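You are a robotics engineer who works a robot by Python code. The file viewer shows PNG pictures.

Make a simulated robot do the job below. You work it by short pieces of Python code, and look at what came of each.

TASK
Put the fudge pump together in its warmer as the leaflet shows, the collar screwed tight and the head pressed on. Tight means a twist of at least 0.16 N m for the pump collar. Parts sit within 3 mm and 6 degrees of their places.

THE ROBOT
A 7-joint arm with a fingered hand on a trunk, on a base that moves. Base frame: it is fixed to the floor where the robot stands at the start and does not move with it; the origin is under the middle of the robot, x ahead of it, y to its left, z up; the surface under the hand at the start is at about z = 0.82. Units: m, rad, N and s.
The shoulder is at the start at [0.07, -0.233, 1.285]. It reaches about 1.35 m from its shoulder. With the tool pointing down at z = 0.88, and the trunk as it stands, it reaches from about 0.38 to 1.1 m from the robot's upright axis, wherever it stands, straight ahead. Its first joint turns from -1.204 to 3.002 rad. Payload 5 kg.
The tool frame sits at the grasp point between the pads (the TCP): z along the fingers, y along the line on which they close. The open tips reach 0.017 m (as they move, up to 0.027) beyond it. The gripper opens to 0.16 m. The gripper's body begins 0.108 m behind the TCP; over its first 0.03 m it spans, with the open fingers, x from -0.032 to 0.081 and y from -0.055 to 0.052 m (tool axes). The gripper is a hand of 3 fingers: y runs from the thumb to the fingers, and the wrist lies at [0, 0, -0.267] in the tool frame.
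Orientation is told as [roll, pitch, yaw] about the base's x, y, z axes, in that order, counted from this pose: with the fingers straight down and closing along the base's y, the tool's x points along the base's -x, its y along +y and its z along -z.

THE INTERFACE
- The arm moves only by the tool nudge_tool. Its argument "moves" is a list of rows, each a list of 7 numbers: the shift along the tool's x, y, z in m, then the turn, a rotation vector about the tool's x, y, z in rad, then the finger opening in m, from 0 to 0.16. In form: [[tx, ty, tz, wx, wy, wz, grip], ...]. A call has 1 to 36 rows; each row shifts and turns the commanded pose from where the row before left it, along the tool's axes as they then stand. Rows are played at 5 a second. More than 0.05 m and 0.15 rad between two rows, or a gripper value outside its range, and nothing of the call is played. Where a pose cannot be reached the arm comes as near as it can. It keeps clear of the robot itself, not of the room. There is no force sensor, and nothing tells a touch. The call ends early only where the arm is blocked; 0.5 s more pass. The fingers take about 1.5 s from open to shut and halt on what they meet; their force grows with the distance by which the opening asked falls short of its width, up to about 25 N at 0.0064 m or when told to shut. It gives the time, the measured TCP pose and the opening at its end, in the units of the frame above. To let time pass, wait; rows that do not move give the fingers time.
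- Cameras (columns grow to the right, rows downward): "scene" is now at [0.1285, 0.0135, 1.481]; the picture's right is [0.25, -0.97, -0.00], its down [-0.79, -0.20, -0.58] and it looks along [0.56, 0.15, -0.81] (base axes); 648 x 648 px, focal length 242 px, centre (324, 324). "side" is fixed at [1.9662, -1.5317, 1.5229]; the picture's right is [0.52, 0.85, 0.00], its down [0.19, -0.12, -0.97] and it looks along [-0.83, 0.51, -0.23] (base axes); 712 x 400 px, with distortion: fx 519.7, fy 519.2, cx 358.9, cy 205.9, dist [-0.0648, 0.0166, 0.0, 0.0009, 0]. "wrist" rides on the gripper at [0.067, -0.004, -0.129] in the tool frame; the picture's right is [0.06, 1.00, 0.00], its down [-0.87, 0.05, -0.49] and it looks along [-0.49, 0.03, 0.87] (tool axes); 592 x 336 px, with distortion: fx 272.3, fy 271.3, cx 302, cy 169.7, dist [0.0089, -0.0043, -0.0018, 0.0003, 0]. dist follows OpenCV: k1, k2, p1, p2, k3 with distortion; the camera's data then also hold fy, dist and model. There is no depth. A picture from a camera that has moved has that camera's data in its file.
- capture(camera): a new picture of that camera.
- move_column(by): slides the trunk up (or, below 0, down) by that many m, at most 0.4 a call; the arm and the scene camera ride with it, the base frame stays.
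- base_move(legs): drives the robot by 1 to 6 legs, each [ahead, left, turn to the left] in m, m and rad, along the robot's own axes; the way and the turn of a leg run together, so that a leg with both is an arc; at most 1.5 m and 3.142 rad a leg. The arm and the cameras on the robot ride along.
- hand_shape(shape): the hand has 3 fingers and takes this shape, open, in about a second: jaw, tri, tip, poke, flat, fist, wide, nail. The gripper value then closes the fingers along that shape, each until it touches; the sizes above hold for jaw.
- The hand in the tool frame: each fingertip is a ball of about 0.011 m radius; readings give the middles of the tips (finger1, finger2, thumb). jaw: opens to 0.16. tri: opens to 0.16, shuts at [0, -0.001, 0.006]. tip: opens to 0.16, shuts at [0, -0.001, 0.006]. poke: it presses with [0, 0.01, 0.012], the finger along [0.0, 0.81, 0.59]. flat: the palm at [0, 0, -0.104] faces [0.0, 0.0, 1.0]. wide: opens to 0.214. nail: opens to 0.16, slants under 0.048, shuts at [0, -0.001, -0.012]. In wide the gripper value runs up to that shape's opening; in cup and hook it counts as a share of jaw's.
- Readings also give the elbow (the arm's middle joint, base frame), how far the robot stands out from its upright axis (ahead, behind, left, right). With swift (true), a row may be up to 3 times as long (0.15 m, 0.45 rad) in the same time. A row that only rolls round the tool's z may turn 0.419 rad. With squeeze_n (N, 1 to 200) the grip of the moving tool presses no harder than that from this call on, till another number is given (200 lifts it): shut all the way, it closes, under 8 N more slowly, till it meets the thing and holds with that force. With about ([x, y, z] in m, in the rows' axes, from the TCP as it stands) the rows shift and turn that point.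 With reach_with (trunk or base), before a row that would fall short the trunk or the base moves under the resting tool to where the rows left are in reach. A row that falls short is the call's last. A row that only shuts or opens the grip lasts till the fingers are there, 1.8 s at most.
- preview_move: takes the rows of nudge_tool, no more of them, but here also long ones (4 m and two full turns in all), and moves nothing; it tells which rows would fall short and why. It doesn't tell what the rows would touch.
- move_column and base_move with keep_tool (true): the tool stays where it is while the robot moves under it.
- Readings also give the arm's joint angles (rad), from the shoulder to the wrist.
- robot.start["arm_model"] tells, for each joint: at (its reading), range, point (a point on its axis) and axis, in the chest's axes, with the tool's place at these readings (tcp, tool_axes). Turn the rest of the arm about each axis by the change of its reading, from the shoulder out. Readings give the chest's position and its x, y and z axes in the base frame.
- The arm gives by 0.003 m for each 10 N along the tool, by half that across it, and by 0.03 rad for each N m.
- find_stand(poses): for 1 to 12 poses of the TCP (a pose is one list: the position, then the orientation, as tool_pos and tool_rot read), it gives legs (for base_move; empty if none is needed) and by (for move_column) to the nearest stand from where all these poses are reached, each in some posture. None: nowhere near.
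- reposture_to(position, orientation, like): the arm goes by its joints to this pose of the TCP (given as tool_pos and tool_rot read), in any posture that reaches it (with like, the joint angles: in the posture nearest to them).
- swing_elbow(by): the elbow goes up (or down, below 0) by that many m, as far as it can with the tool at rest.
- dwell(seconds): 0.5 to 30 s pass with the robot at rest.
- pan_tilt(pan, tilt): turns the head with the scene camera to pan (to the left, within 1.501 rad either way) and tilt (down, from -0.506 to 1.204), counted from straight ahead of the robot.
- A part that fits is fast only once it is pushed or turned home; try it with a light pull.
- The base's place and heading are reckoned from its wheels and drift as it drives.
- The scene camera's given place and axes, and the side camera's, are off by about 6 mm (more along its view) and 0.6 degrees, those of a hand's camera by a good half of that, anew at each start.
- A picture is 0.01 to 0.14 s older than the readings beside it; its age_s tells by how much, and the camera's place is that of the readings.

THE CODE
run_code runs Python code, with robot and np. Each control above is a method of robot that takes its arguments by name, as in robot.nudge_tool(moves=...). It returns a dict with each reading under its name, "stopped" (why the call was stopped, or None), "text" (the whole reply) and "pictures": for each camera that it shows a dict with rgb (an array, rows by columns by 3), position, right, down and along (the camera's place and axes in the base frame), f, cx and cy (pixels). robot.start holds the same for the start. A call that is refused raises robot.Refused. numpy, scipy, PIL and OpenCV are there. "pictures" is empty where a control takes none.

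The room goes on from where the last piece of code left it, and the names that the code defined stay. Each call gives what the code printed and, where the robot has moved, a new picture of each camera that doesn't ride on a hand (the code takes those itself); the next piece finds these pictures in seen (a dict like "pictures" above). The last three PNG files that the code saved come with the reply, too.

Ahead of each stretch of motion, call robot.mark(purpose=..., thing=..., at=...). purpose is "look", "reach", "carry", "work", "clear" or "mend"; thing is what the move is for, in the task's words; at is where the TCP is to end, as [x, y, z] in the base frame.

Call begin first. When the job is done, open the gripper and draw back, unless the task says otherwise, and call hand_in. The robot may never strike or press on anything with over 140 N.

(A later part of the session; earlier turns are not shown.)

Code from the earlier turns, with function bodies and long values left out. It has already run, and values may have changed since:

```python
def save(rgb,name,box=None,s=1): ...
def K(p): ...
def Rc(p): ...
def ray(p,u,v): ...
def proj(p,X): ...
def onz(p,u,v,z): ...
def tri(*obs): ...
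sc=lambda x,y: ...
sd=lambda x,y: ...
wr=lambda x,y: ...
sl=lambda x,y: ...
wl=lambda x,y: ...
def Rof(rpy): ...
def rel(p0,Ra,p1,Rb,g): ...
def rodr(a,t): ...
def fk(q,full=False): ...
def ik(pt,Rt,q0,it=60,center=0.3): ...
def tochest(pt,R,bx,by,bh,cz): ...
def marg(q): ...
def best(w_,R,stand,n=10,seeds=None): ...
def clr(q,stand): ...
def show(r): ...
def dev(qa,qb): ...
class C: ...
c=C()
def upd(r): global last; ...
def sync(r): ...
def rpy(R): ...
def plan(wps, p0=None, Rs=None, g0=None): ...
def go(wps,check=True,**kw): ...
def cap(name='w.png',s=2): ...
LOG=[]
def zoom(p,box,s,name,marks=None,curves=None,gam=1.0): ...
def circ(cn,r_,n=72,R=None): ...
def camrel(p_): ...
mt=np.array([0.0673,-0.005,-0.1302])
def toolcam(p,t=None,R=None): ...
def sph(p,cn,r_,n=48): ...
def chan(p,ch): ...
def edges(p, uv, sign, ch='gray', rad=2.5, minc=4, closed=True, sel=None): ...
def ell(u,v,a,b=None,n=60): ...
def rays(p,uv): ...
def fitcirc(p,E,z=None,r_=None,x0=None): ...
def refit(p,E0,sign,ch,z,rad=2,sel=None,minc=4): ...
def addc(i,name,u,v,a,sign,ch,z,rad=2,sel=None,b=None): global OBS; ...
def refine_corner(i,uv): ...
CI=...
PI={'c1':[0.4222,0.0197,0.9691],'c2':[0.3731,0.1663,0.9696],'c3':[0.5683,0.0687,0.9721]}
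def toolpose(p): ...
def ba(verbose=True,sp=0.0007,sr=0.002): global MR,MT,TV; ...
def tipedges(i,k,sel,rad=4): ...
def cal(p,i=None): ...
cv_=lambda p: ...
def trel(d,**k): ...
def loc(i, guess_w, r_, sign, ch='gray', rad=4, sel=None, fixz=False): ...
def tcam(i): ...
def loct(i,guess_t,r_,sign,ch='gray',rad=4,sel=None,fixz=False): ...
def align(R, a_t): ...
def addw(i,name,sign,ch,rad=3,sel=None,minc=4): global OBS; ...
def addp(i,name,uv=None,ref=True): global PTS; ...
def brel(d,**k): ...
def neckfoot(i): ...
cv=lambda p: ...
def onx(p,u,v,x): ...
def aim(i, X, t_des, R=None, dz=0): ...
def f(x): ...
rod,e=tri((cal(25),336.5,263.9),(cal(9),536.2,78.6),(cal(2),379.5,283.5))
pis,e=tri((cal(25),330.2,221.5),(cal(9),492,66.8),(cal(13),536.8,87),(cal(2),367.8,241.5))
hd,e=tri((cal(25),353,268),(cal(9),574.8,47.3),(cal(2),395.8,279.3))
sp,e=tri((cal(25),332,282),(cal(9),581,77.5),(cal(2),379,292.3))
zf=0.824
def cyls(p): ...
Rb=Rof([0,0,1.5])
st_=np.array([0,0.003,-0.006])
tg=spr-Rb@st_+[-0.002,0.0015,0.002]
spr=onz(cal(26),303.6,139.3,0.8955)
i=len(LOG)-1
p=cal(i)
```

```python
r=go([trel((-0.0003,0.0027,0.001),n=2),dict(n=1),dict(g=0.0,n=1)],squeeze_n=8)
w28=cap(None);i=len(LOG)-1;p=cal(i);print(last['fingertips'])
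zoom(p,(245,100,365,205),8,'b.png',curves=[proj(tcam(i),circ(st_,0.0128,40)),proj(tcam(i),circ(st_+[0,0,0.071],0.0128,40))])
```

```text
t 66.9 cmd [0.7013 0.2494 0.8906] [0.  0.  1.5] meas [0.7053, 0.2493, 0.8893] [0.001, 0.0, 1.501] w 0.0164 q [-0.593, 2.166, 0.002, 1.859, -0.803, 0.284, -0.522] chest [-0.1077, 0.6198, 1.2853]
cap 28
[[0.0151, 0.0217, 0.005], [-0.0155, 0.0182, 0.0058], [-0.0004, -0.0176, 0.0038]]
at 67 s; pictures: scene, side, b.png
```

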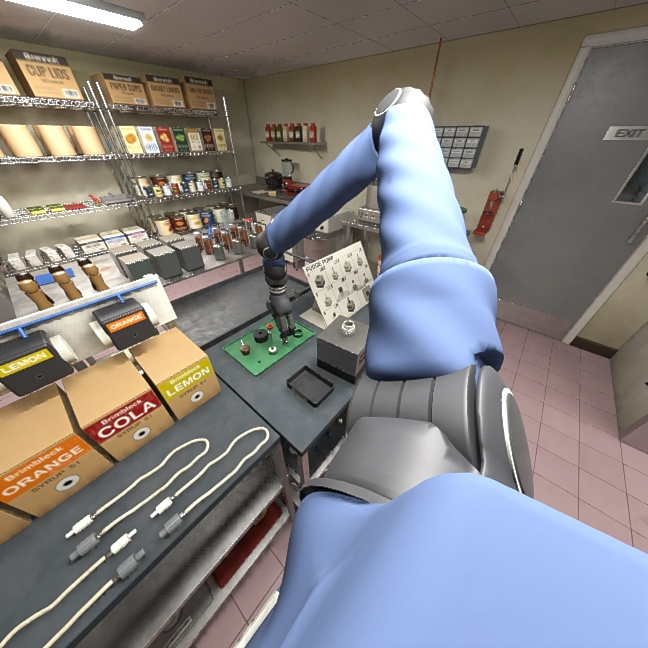

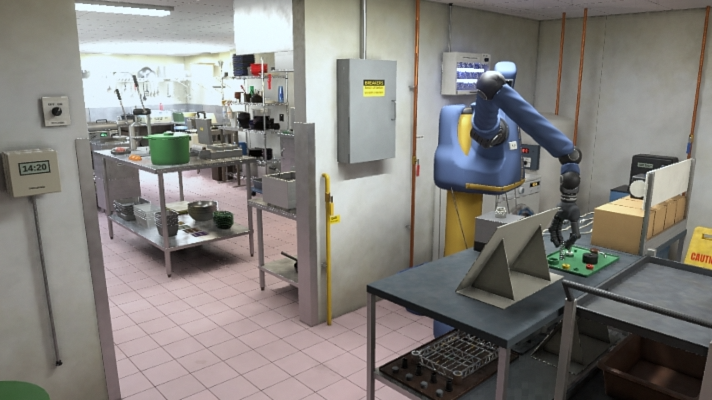

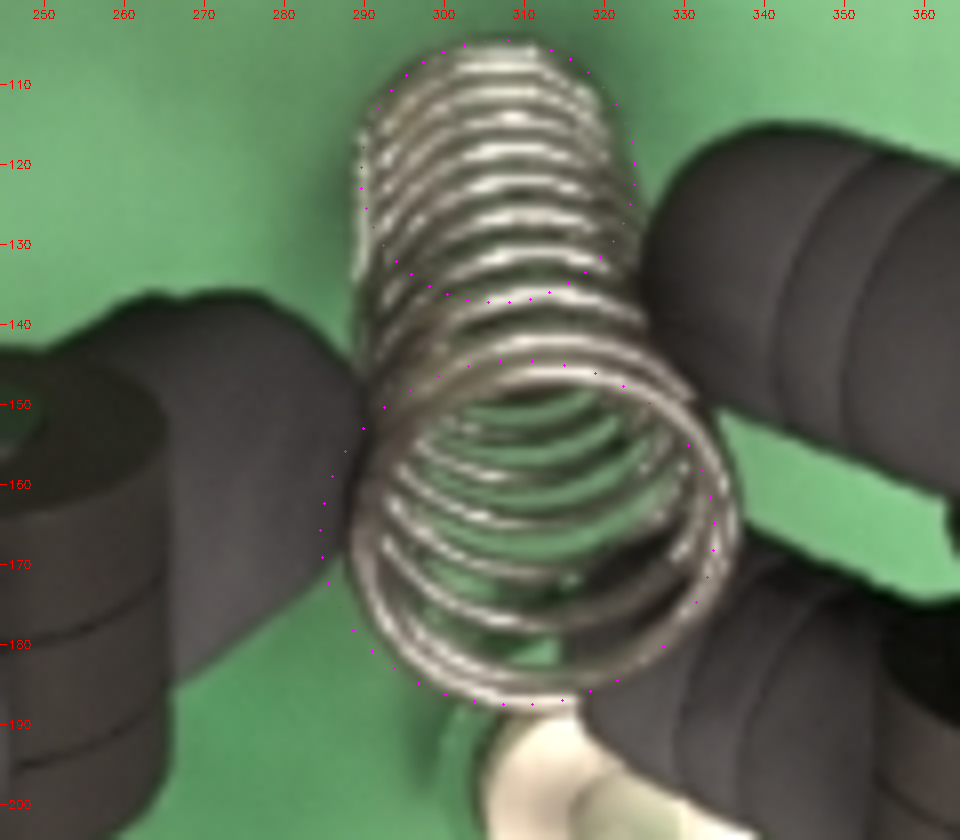

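```python
OFF=np.array([0.0026,-0.0012,-0.0012])
cyl=np.array([0.4700,0.1197,1.0115])
robot.mark(purpose='carry',thing='spring',at=[0.473,0.12,1.032])
Rb=Rof([0,0,1.5]);ft=np.array([0,0.0025,0.065])
tg=cyl-Rb@ft+[0,0,0.018]-OFF
r=go([brel((0,0,0.024),v=0.008),brel((-0.005,-0.005,0.08),v=0.03),dict(p=(0.63,0.21,1.08),v=0.04),dict(p=tg+[0.03,0.015,0.012],v=0.04),dict(p=tg,n=2),dict(n=1)])
w29=cap('a.png');i=len(LOG)-1;p=cal(i)
zoom(p,(255,80,355,195),9,'b.png',curves=[proj(tcam(i),circ(st_,0.0128,40)),proj(tcam(i),circ(ft,0.0128,40)),proj(p,circ(cyl,0.014,40))])
```

```text
t 70.5 cmd [0.4699 0.1207 1.0957] [0.  0.  1.5] meas [0.474, 0.1211, 1.0941] [-0.001, 0.0, 1.501] w 0.0165 q [0.374, 2.346, -0.672, 2.232, -0.983, 0.443, -0.724] chest [-0.1103, 0.6197, 1.2851]
cap 29
at 71 s; pictures: scene, side, a.png, b.png
```

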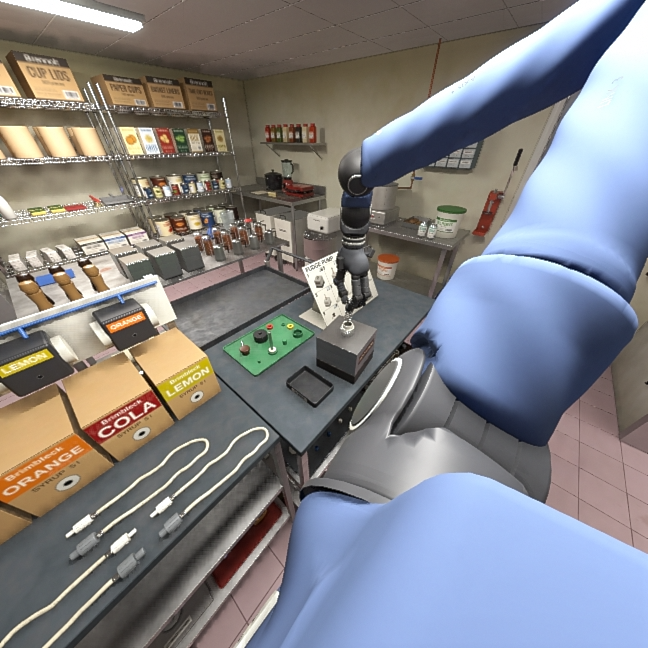

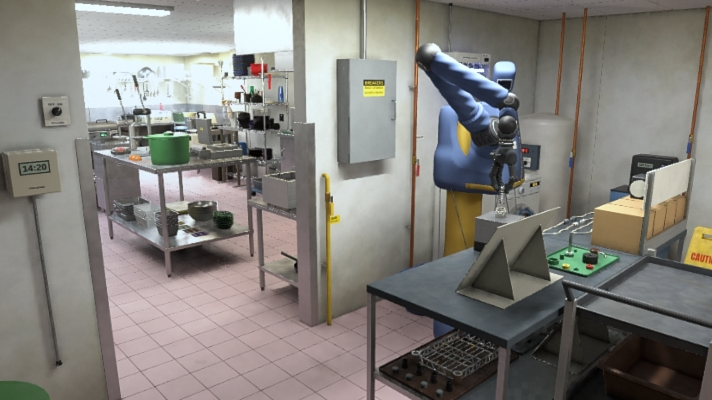

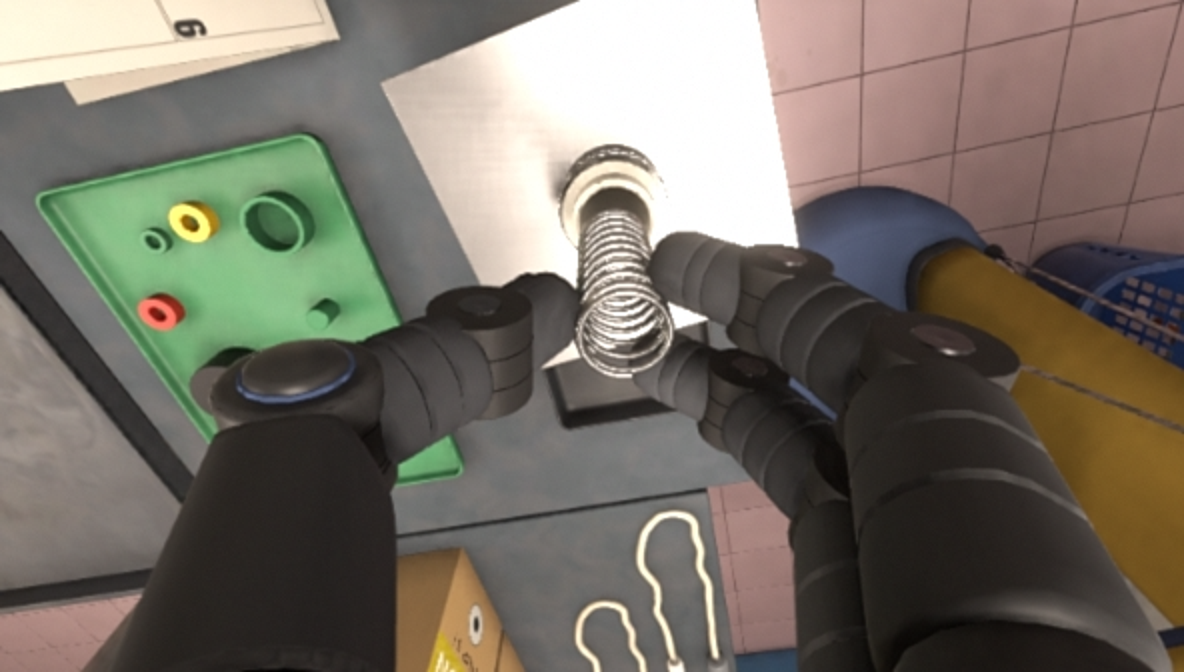

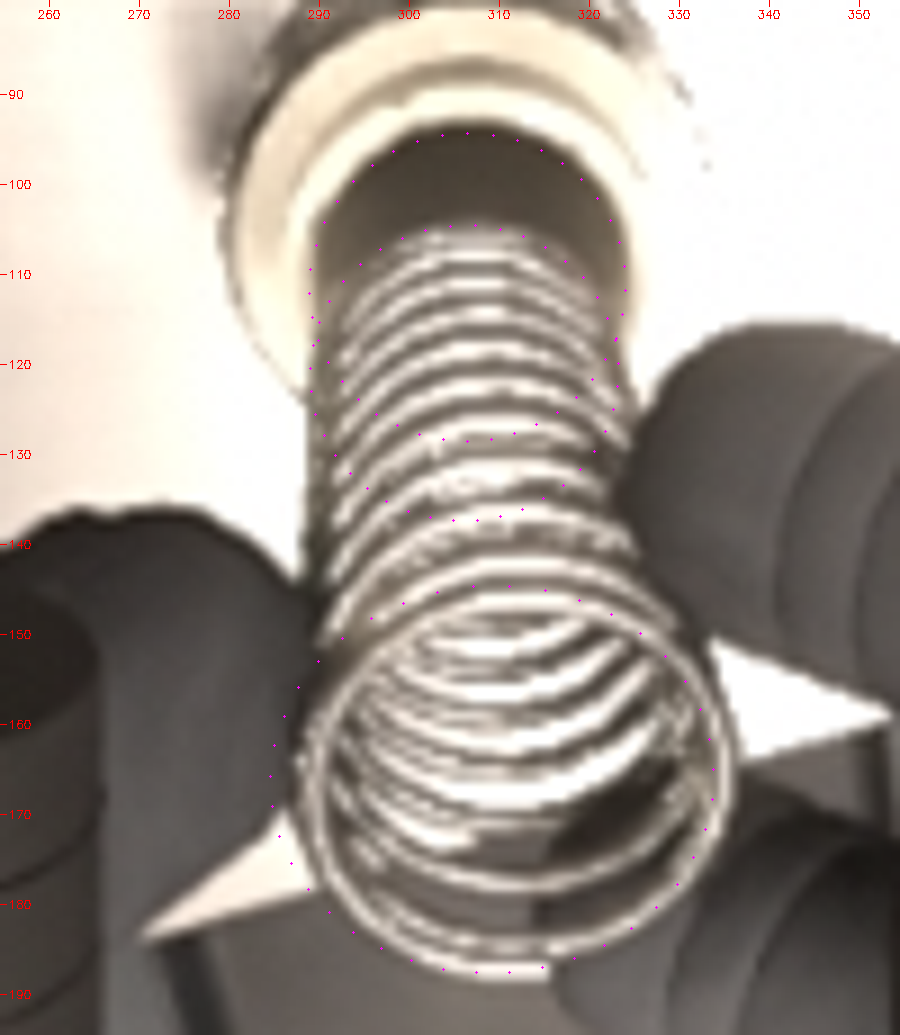

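```python
addw(29,'cyl2',1,'gray',sel=lambda q:q[1]<108);addp(29,'c3');addw(29,'red',-1,'r');addw(26,'red',-1,'r')
ba(verbose=False);print(np.round(CI['cyl2'],4),MT-mt)
cyl=np.array(CI['cyl2'][:3])
ft=np.array([0,0.0023,0.065]);tp_=np.array([-0.0003,0.0046,-0.006])
p=cal(29);print('cyl-foot',cyl-(p['tp']+p['tR']@ft))
Rn=align(Rof([0,0,1.5]),ft-tp_)
r=go([dict(p=aim(29,cyl,ft,Rn,dz=0.005),R=Rn,n=3),dict(n=1)])
w30=cap(None);i=len(LOG)-1;p=cal(i)
E,cc=loc(i,cyl,0.014,1,sel=lambda q:q[1]<108,fixz=True)
print('cyl-foot',cyl-(p['tp']+p['tR']@ft))
zoom(p,(270,80,345,145),12,'b.png',curves=[proj(tcam(i),circ(ft,0.0128,40)),proj(p,circ(cyl,0.014,40))])
zoom(p,(270,80,345,145),12,'c.png')
```

```text
29 cyl2 [0.4697 0.1183 1.0122 0.014 ] 0.17 33
29 red [0.8308 0.2468 0.8333 0.0144] 0.34 72
26 red [0.8324 0.2481 0.8333 0.0144] 0.13 72
[0.4702 0.1195 1.01   0.0142] [ 0.0007 -0.0005 -0.0003]
cyl-foot [-0.0009 -0.0023 -0.0194]
t 71.6 cmd [0.4711 0.118  1.0811] [ 0.0324 -0.0042  1.4999] meas [0.4746, 0.117, 1.0816] [0.032, -0.002, 1.501] w 0.0165 q [0.344, 2.33, -0.679, 2.213, -0.983, 0.452, -0.738] chest [-0.11, 0.6196, 1.285]
cap 30
base [0.4697 0.1187 1.01   0.0145] tool [-0.0015  0.0017  0.0707] sd 0.14 18
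cyl-foot [ 0.001   0.0023 -0.0057]
at 72 s; pictures: scene, side, b.png, c.png
```

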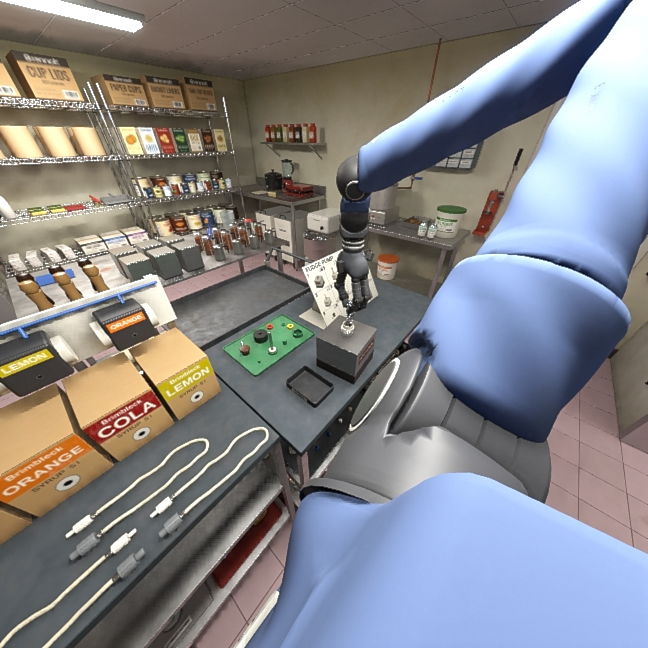

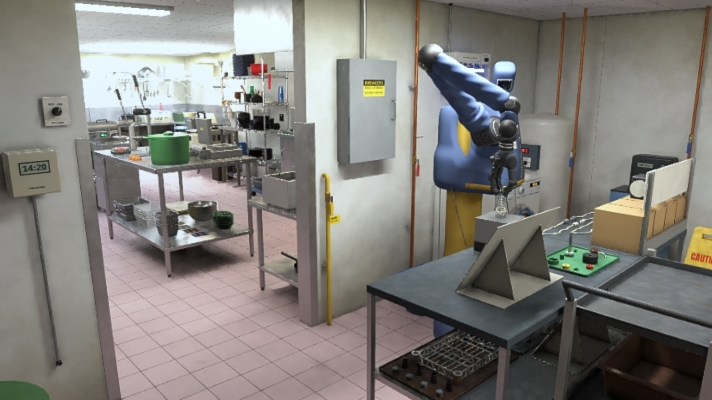

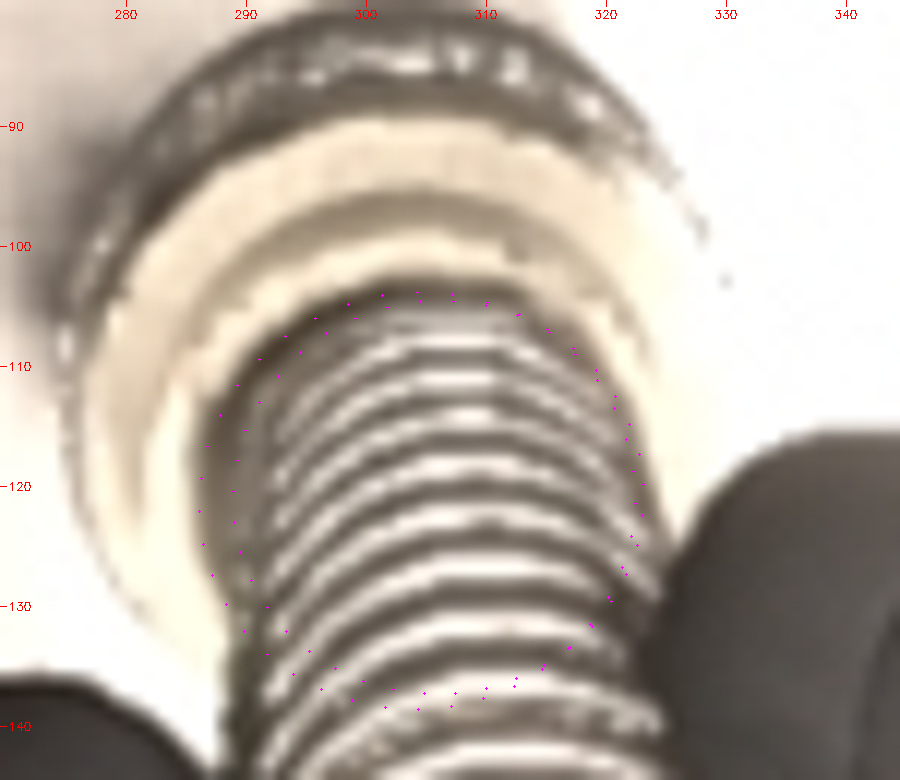

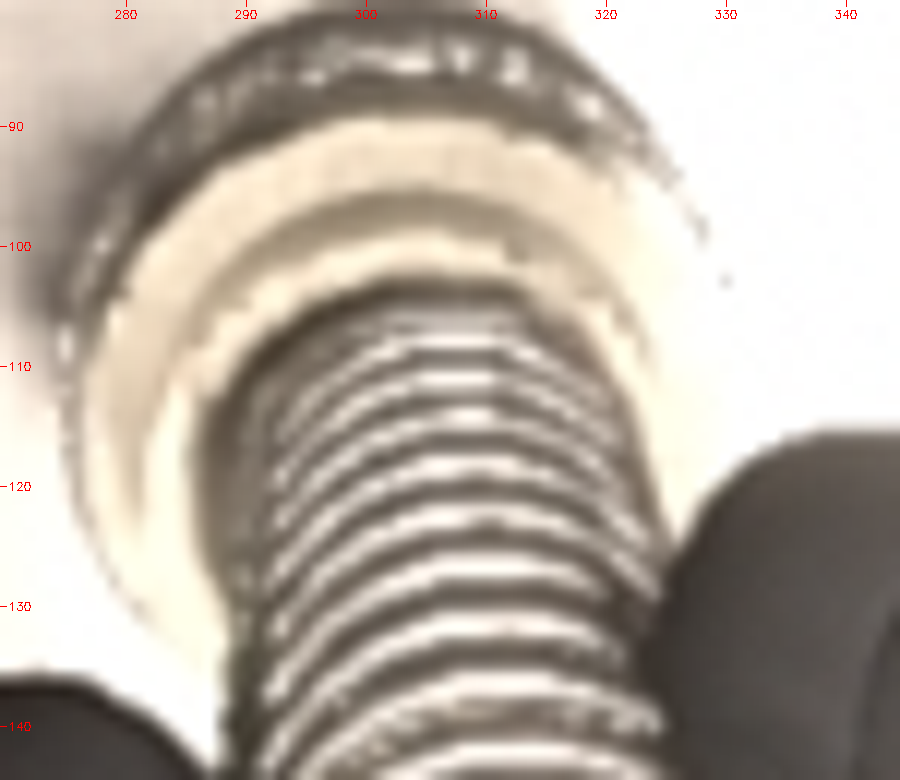

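```python
r=go([trel((-0.0013,-0.0006,0),n=1),dict(p=c.p+c.R@np.array([-0.0013,-0.0006,0])+[0,0,-0.018],n=5)])
w31=cap(None);i=len(LOG)-1;p=cal(i)
print('cyl-foot',cyl-(p['tp']+p['tR']@ft))
zoom(p,(260,80,355,195),9,'b.png',curves=[proj(tcam(i),circ(tp_,0.0128,40)),proj(p,circ(cyl,0.014,40))])
```

```text
t 73.5 cmd [0.4718 0.1192 1.0631] [ 0.0324 -0.0042  1.4999] meas [0.4739, 0.117, 1.0625] [0.034, -0.004, 1.501] w 0.0165 q [0.337, 2.304, -0.695, 2.217, -0.974, 0.419, -0.731] chest [-0.1101, 0.6196, 1.285]
cap 31
cyl-foot [0.0013 0.0016 0.0126]
at 74 s; pictures: scene, side, b.png
```

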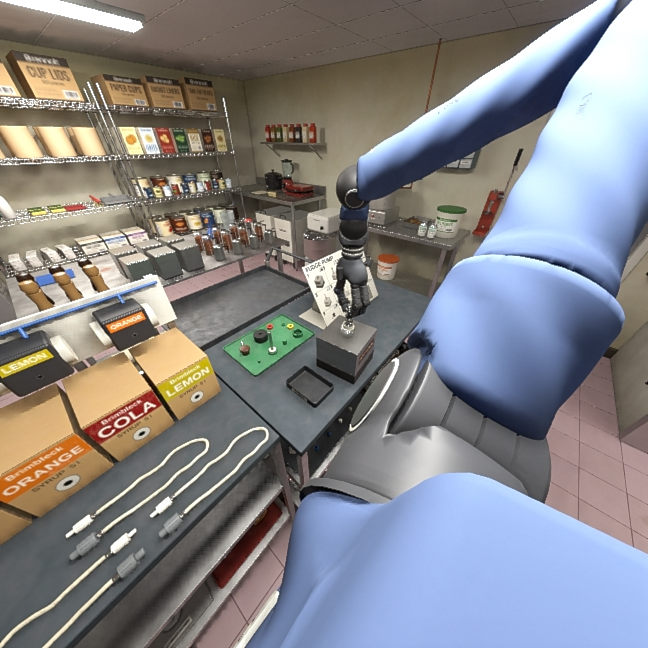

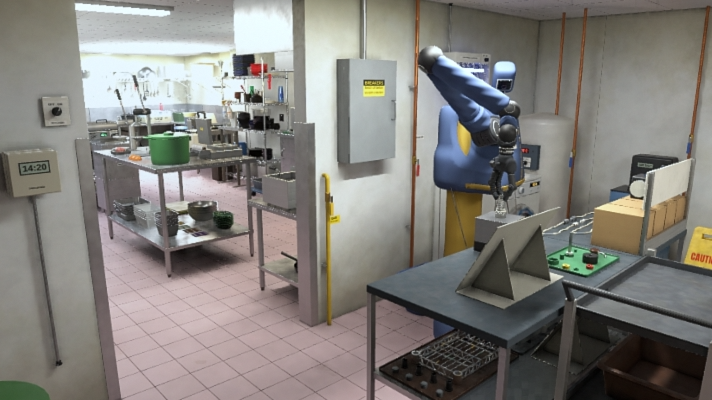

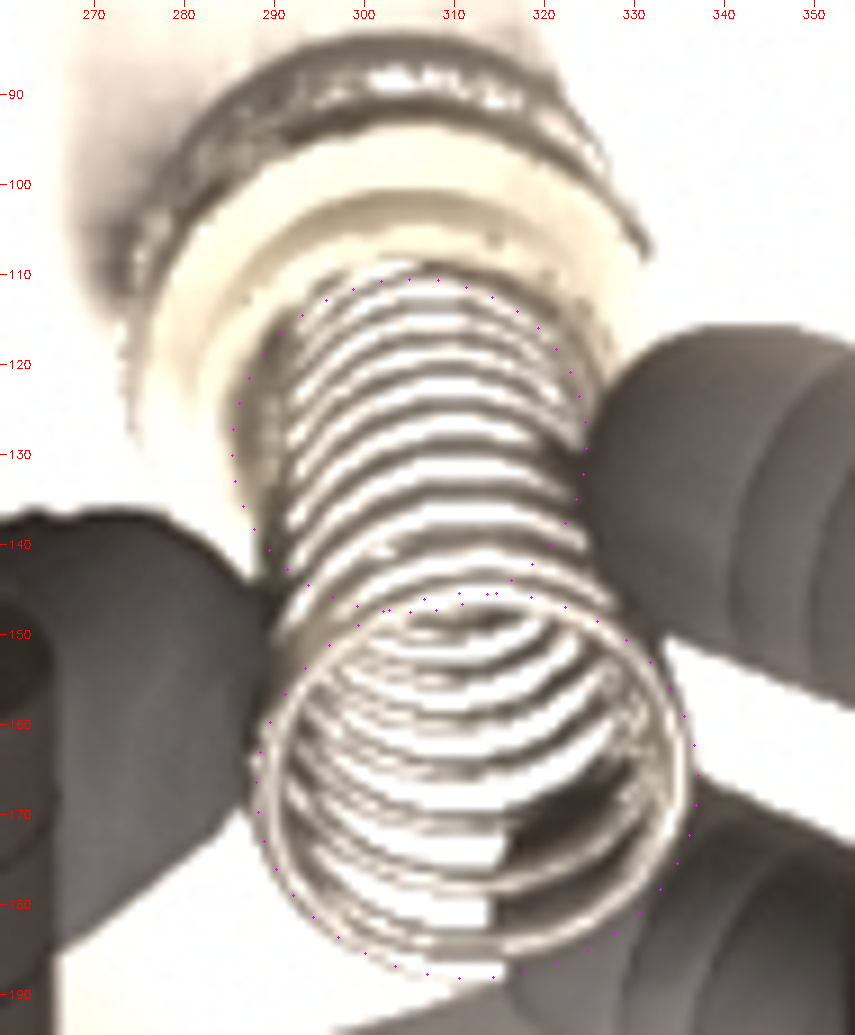

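```python
r=go([brel((0.0005,0,-0.030),n=5),dict(n=1),dict(g=0.04,n=1)])
w32=cap('b.png')
robot.mark(purpose='reach',thing='plunger',at=[0.688,0.312,0.92])
Rb=Rof([0,0,0.9])
tg=cyl+[0,0,0.05]-Rb@np.array([0.061,-0.005,0])-OFF
r=go([brel((0.003,0.004,0.018),n=1),dict(p=tg,R=Rb,g=0.035,n=5)])
w33=cap('a.png');i=len(LOG)-1;p=cal(i)
zoom(p,(255,0,345,70),12,'c.png',gam=0.6)
```

```text
t 75.9 cmd [0.4723 0.1192 1.0331] [ 0.0324 -0.0042  1.4999] meas [0.4761, 0.1187, 1.0322] [0.034, -0.004, 1.501] w 0.0384 q [0.323, 2.264, -0.716, 2.222, -0.96, 0.365, -0.721] chest [-0.11, 0.6195, 1.2851]
cap 32
t 77.6 cmd [0.5016 0.1716 1.0612] [0.  0.  0.9] meas [0.5053, 0.1693, 1.058] [0.002, 0.006, 0.899] w 0.035 q [0.283, 2.218, -0.531, 2.236, -1.045, 0.37, -0.016] chest [-0.108, 0.6203, 1.2859]
cap 33
at 78 s; pictures: scene, side, b.png, a.png, c.png
```

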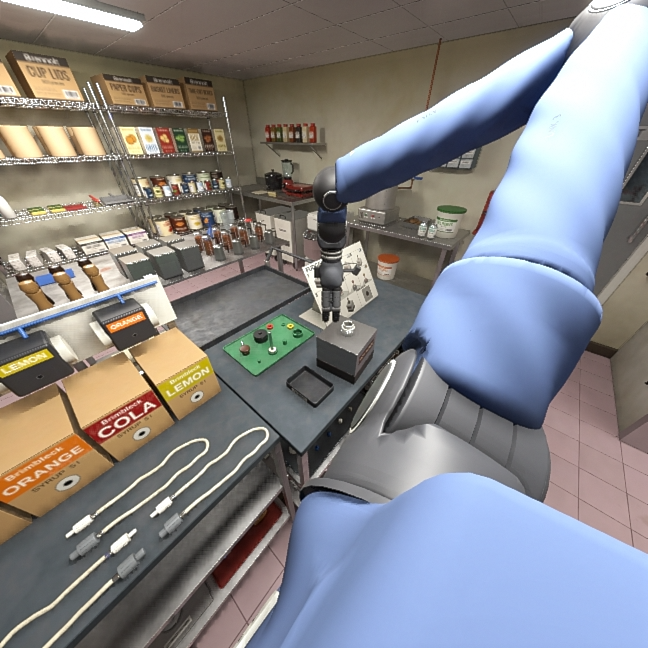

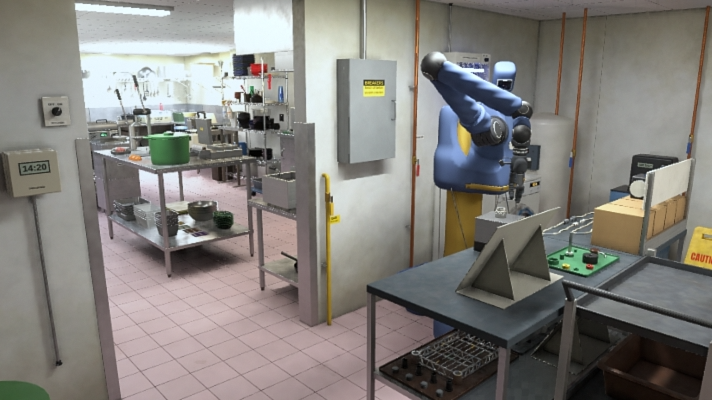

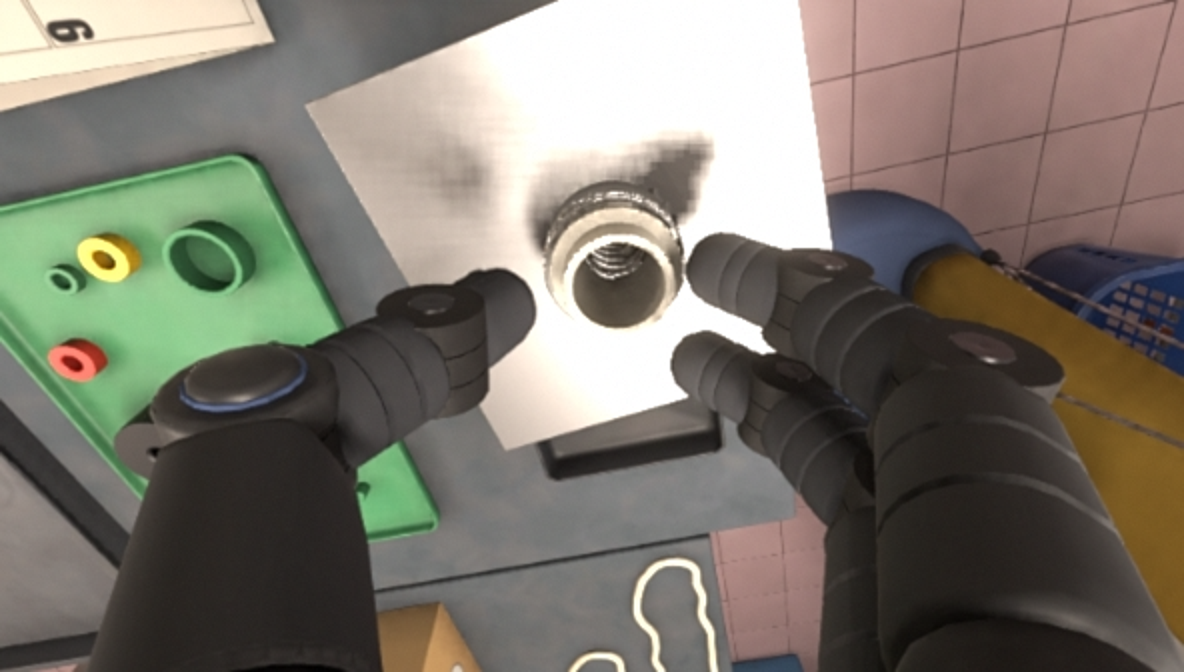

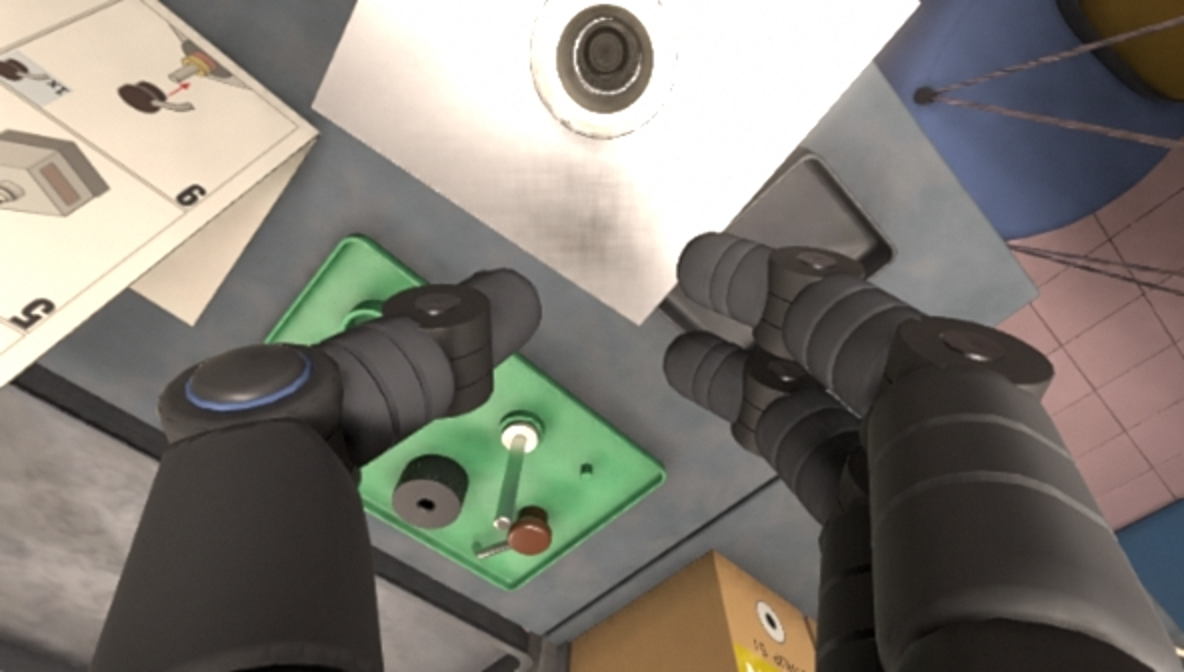

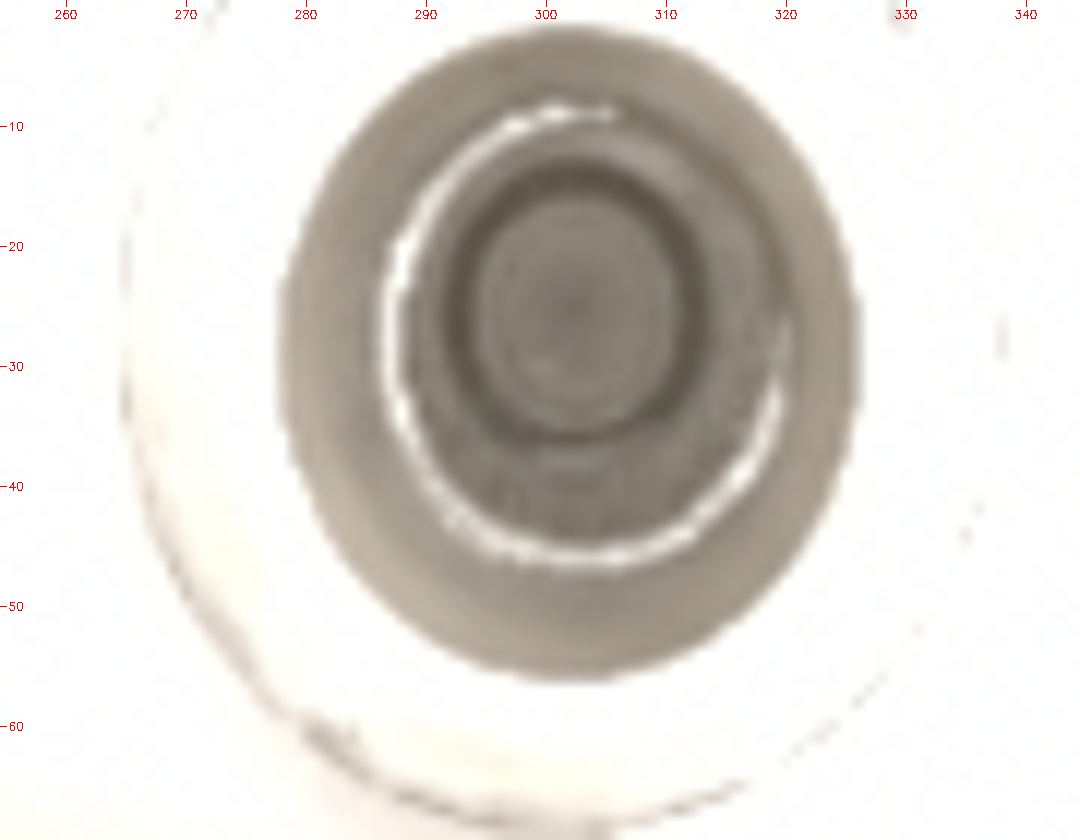

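```python
addw(33,'cyl2',1,'gray');addw(32,'cyl2',1,'gray',sel=lambda q:q[1]>140);addp(33,'c3');addp(33,'c4');addp(32,'c3');addp(32,'c4');addw(32,'red',-1,'r')
PI['rod']=list(rod)
zoom(cal(26),(295,150,345,265),9,'b.png',curves=[proj(cal(26),circ(rod,0.0055,24)),proj(cal(26),circ(pis,0.0135,24))])
addp(25,'rod',(336.5,263.9),False);addp(9,'rod',(536.2,78.6),False);addp(2,'rod',(379.5,283.5),False);addp(26,'rod',(324,250),False);addp(33,'rod',(250.8,261.3),False)
ba(verbose=False);print({k:np.round(v,4) for k,v in {**CI,**PI}.items()},MT-mt)
rod=np.array(PI['rod']);cyl=np.array(CI['cyl2'][:3])
Rb=Rof([0,0,0.9]);rt=np.array([0.0076,-0.0005,-0.009])
tg=rod-Rb@rt-OFF
r=go([dict(p=tg+[-0.05,-0.04,0.10],g=0.03),dict(p=tg+[0,0,0.055],v=0.03),dict(p=tg+[0,0,0.033],n=2),dict(n=1)])
w34=cap('a.png');i=len(LOG)-1;p=cal(i)
zoom(p,(250,80,345,180),9,'c.png',curves=[proj(p,circ(rod,0.0055,24)),proj(p,circ((rod[0],rod[1],pis[2]),0.0135,24))])
print(p['tR'].T@(rod-p['tp']),last['fingertips'])
```

```text
33 cyl2 [0.4697 0.1194 1.01   0.0142] 0.05 65
32 cyl2 [0.4704 0.1182 1.01   0.0142] 0.05 39
32 red [0.8328 0.2476 0.8331 0.0143] 0.29 72
{'neck': array([0.4701, 0.1187, 0.9935, 0.0183]), 'cyl': array([0.7143, 0.1745, 0.9571, 0.0141]), 'yel': array([0.7784, 0.1741, 0.8329, 0.0144]), 'red': array([0.8326, 0.248 , 0.8334, 0.0143]), 'collar': array([0.7871, 0.3132, 0.8545, 0.029 ]), 'hold': array([0.7144, 0.1745, 0.838 , 0.0205]), 'cyl2': array([0.4703, 0.1193, 1.009 , 0.0143]), 'c1': array([0.4215, 0.0201, 0.9674]), 'c2': array([0.3713, 0.1693, 0.9676]), 'c3': array([0.5696, 0.0707, 0.9692]), 'c4': array([0.5192, 0.2173, 0.9699]), 'rod': array([0.6872, 0.3118, 0.9277])} [ 0.0009 -0.0007 -0.0004]
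t 80.0 cmd [0.689  0.3193 0.9529] [0.  0.  0.9] meas [0.692, 0.3189, 0.9535] [0.004, 0.008, 0.904] w 0.0317 q [-0.555, 2.204, 0.131, 1.937, -0.916, 0.318, 0.182] chest [-0.1061, 0.6211, 1.2838]
cap 34
[ 0.0082 -0.001   0.0247] [[0.0151, 0.0267, 0.0068], [-0.0152, 0.0246, 0.0061], [-0.0004, -0.0265, 0.005]]
at 80 s; pictures: scene, side, b.png, a.png, c.png
```

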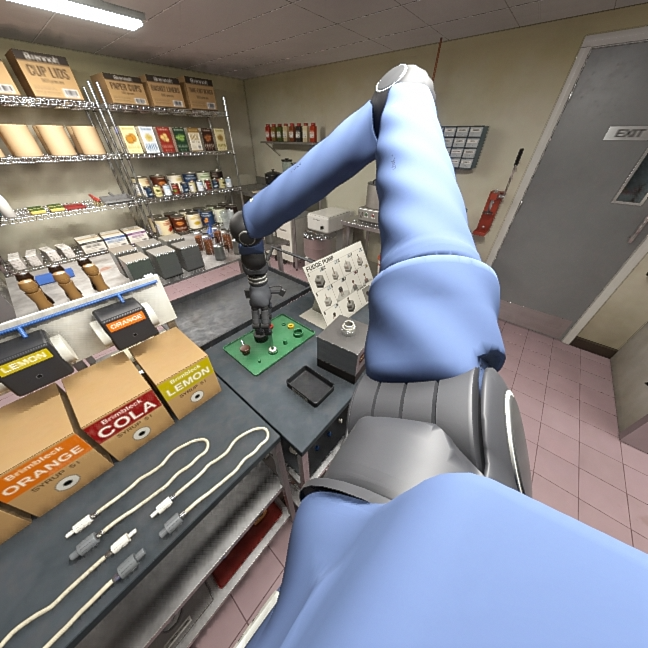

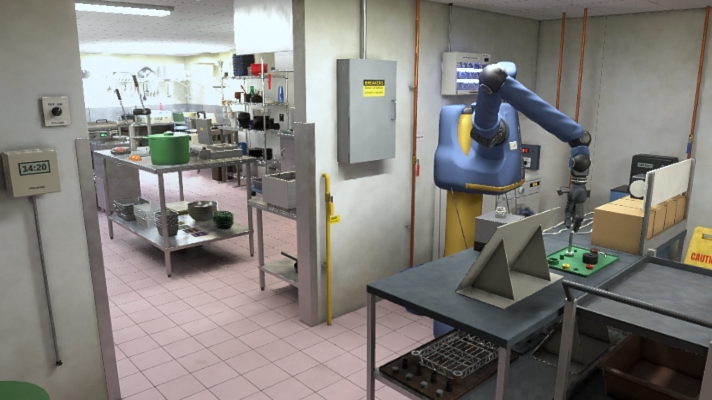

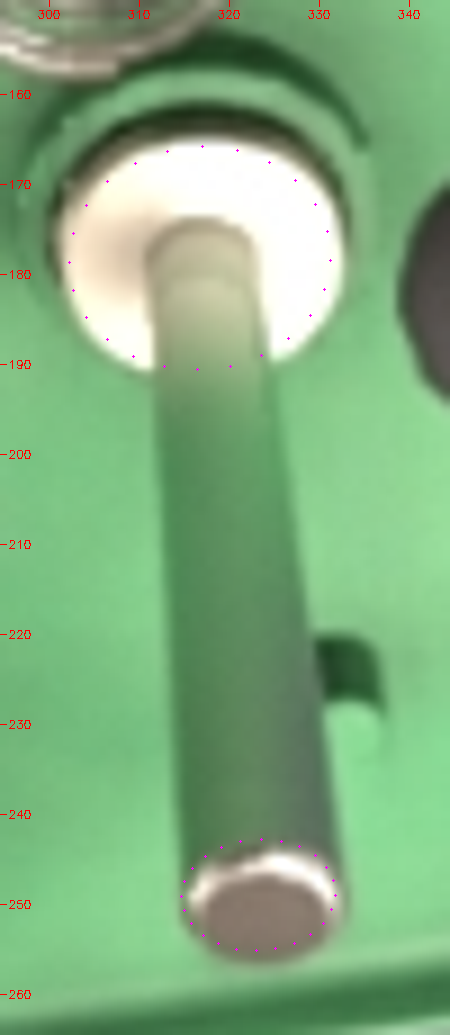

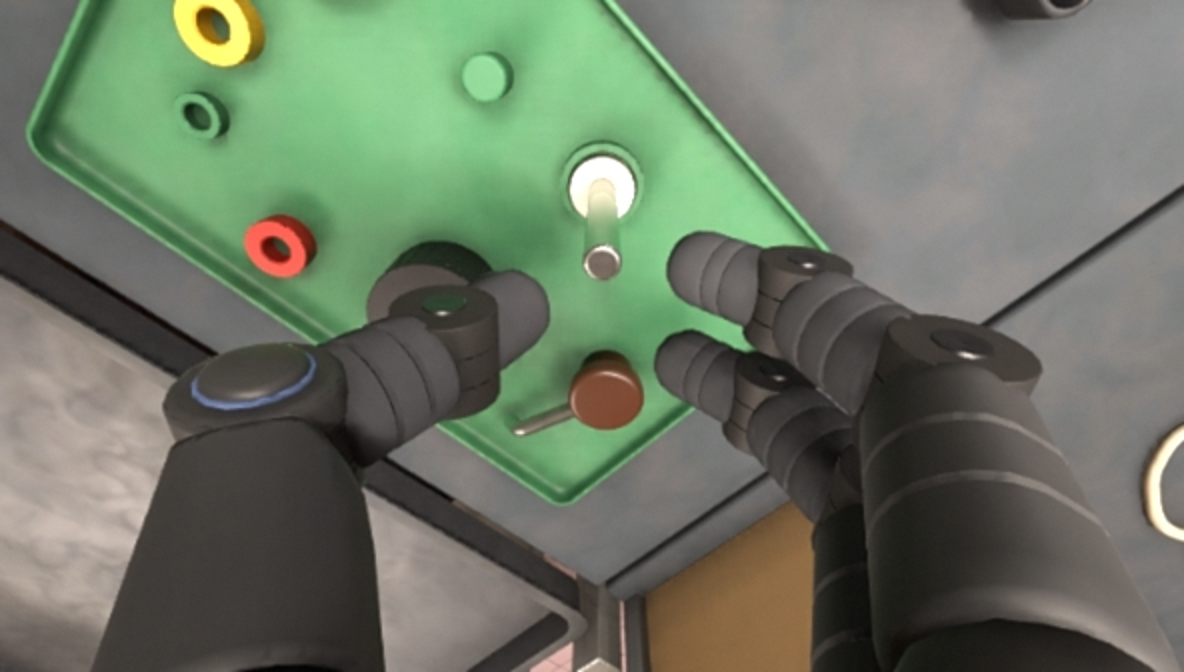

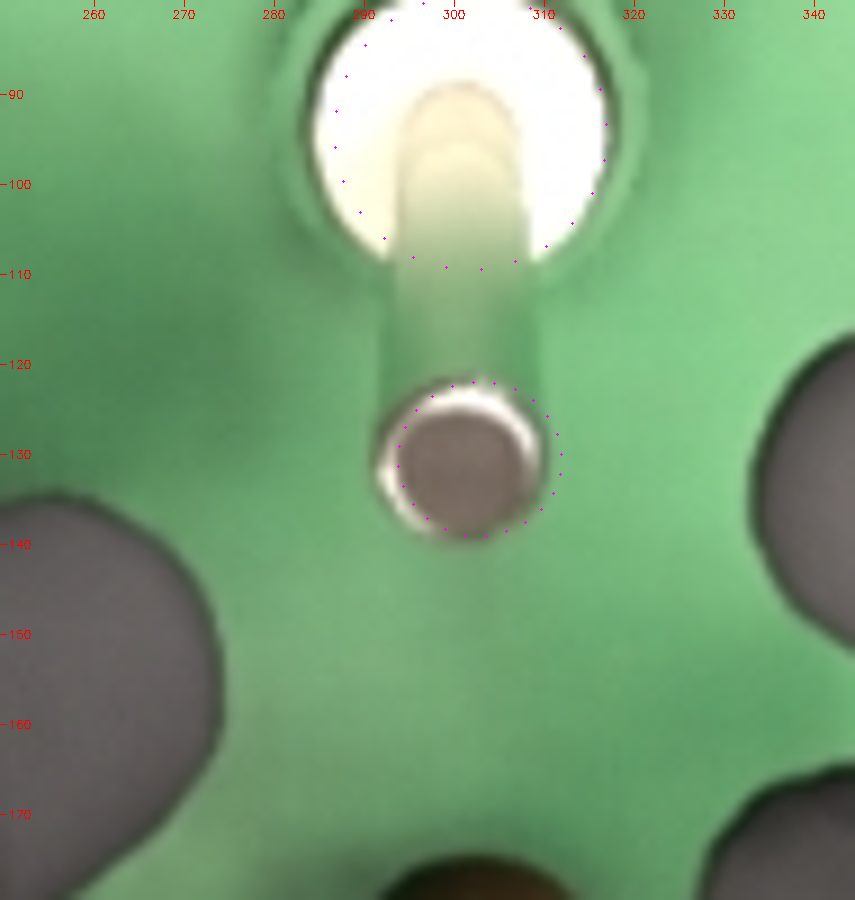

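```python
rod=onz(cal(34),300.7,130.8,0.927);print(rod)
r=go([dict(p=aim(34,rod,rt,dz=0.015),n=2),dict(p=aim(34,rod,rt),n=3),dict(n=1)])
w35=cap(None);i=len(LOG)-1;p=cal(i)
zoom(p,(250,80,355,185),9,'c.png',curves=[proj(tcam(i),circ(rt,0.006,24)),proj(tcam(i),circ(rt+[0,0,0.089],0.0142,24))])
print(p['tR'].T@(rod-p['tp']),last['fingertips'])
```

```text
[0.6885 0.3114 0.927 ]
t 81.6 cmd [0.69   0.318  0.9186] [0.  0.  0.9] meas [0.6933, 0.3172, 0.9171] [0.002, 0.006, 0.902] w 0.0317 q [-0.62, 2.192, 0.14, 1.929, -0.878, 0.276, 0.183] chest [-0.1064, 0.6211, 1.2838]
cap 35
[ 0.0071 -0.0009 -0.0099] [[0.0151, 0.0267, 0.0068], [-0.0152, 0.0246, 0.0061], [-0.0004, -0.0265, 0.005]]
at 82 s; pictures: scene, side, c.png
```

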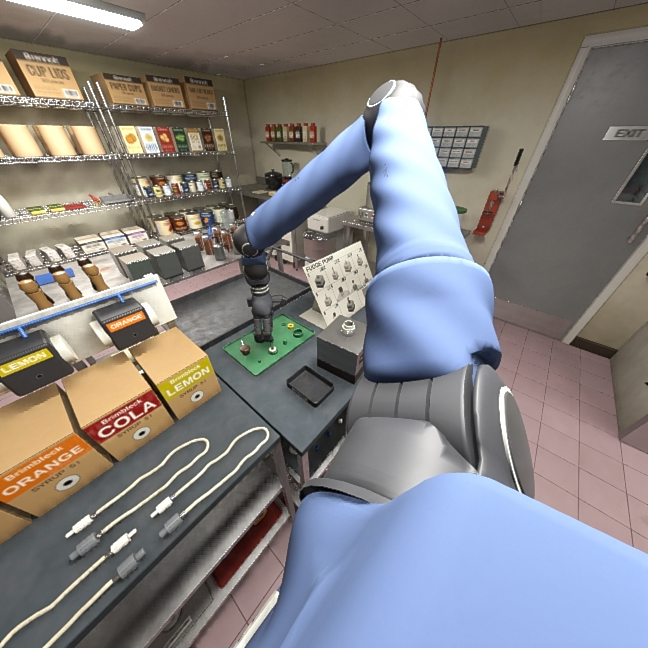

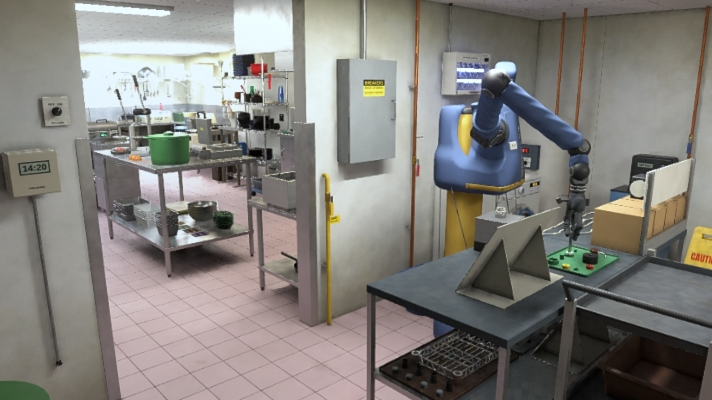

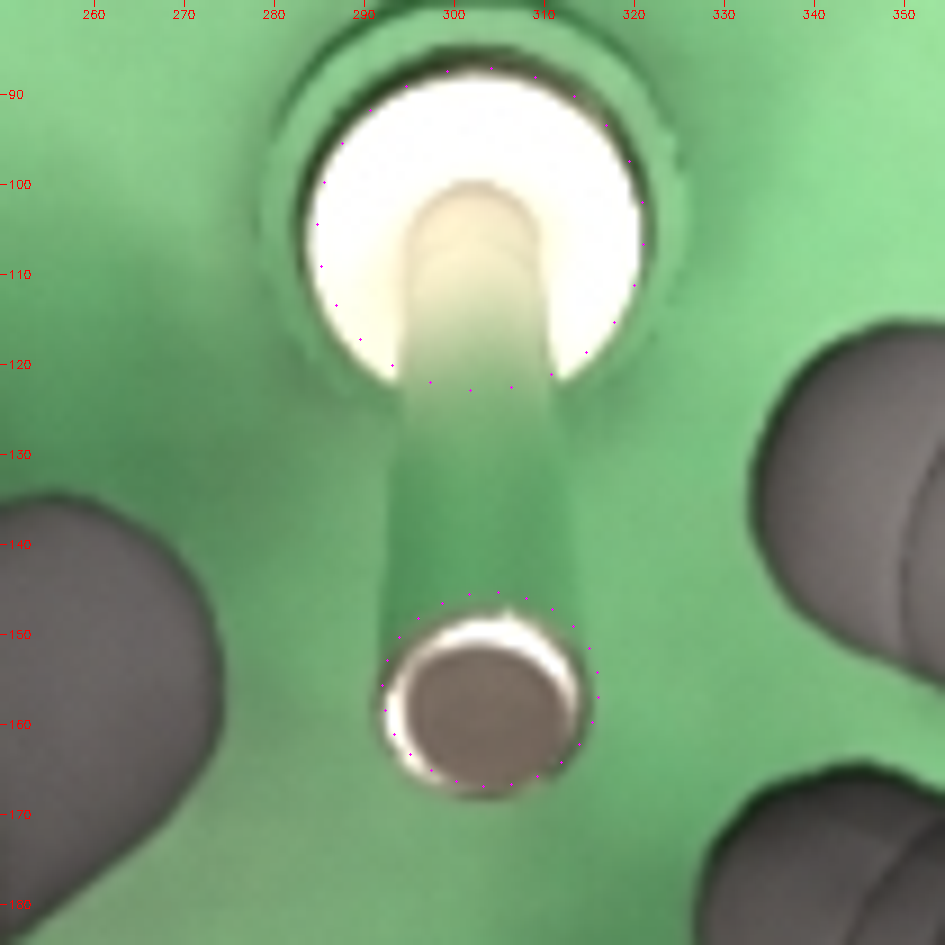

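```python
r=go([dict(g=0.0,n=1)],squeeze_n=7)
w36=cap(None);i=len(LOG)-1;p=cal(i);print(last['fingertips'])
zoom(p,(250,80,355,205),8,'c.png',curves=[proj(tcam(i),circ(rt,0.006,24)),proj(tcam(i),circ(rt+[0,0,0.089],0.0142,24))])
```

```text
t 83.5 cmd [0.69   0.318  0.9186] [0.  0.  0.9] meas [0.6934, 0.3172, 0.9168] [0.004, 0.006, 0.902] w 0.004 q [-0.62, 2.192, 0.14, 1.929, -0.878, 0.276, 0.183] chest [-0.1062, 0.6211, 1.2838]
cap 36
[[0.015, 0.0122, 0.0072], [-0.0152, 0.0064, 0.0036], [0.0007, -0.0138, 0.0045]]
at 83 s; pictures: scene, side, c.png
```

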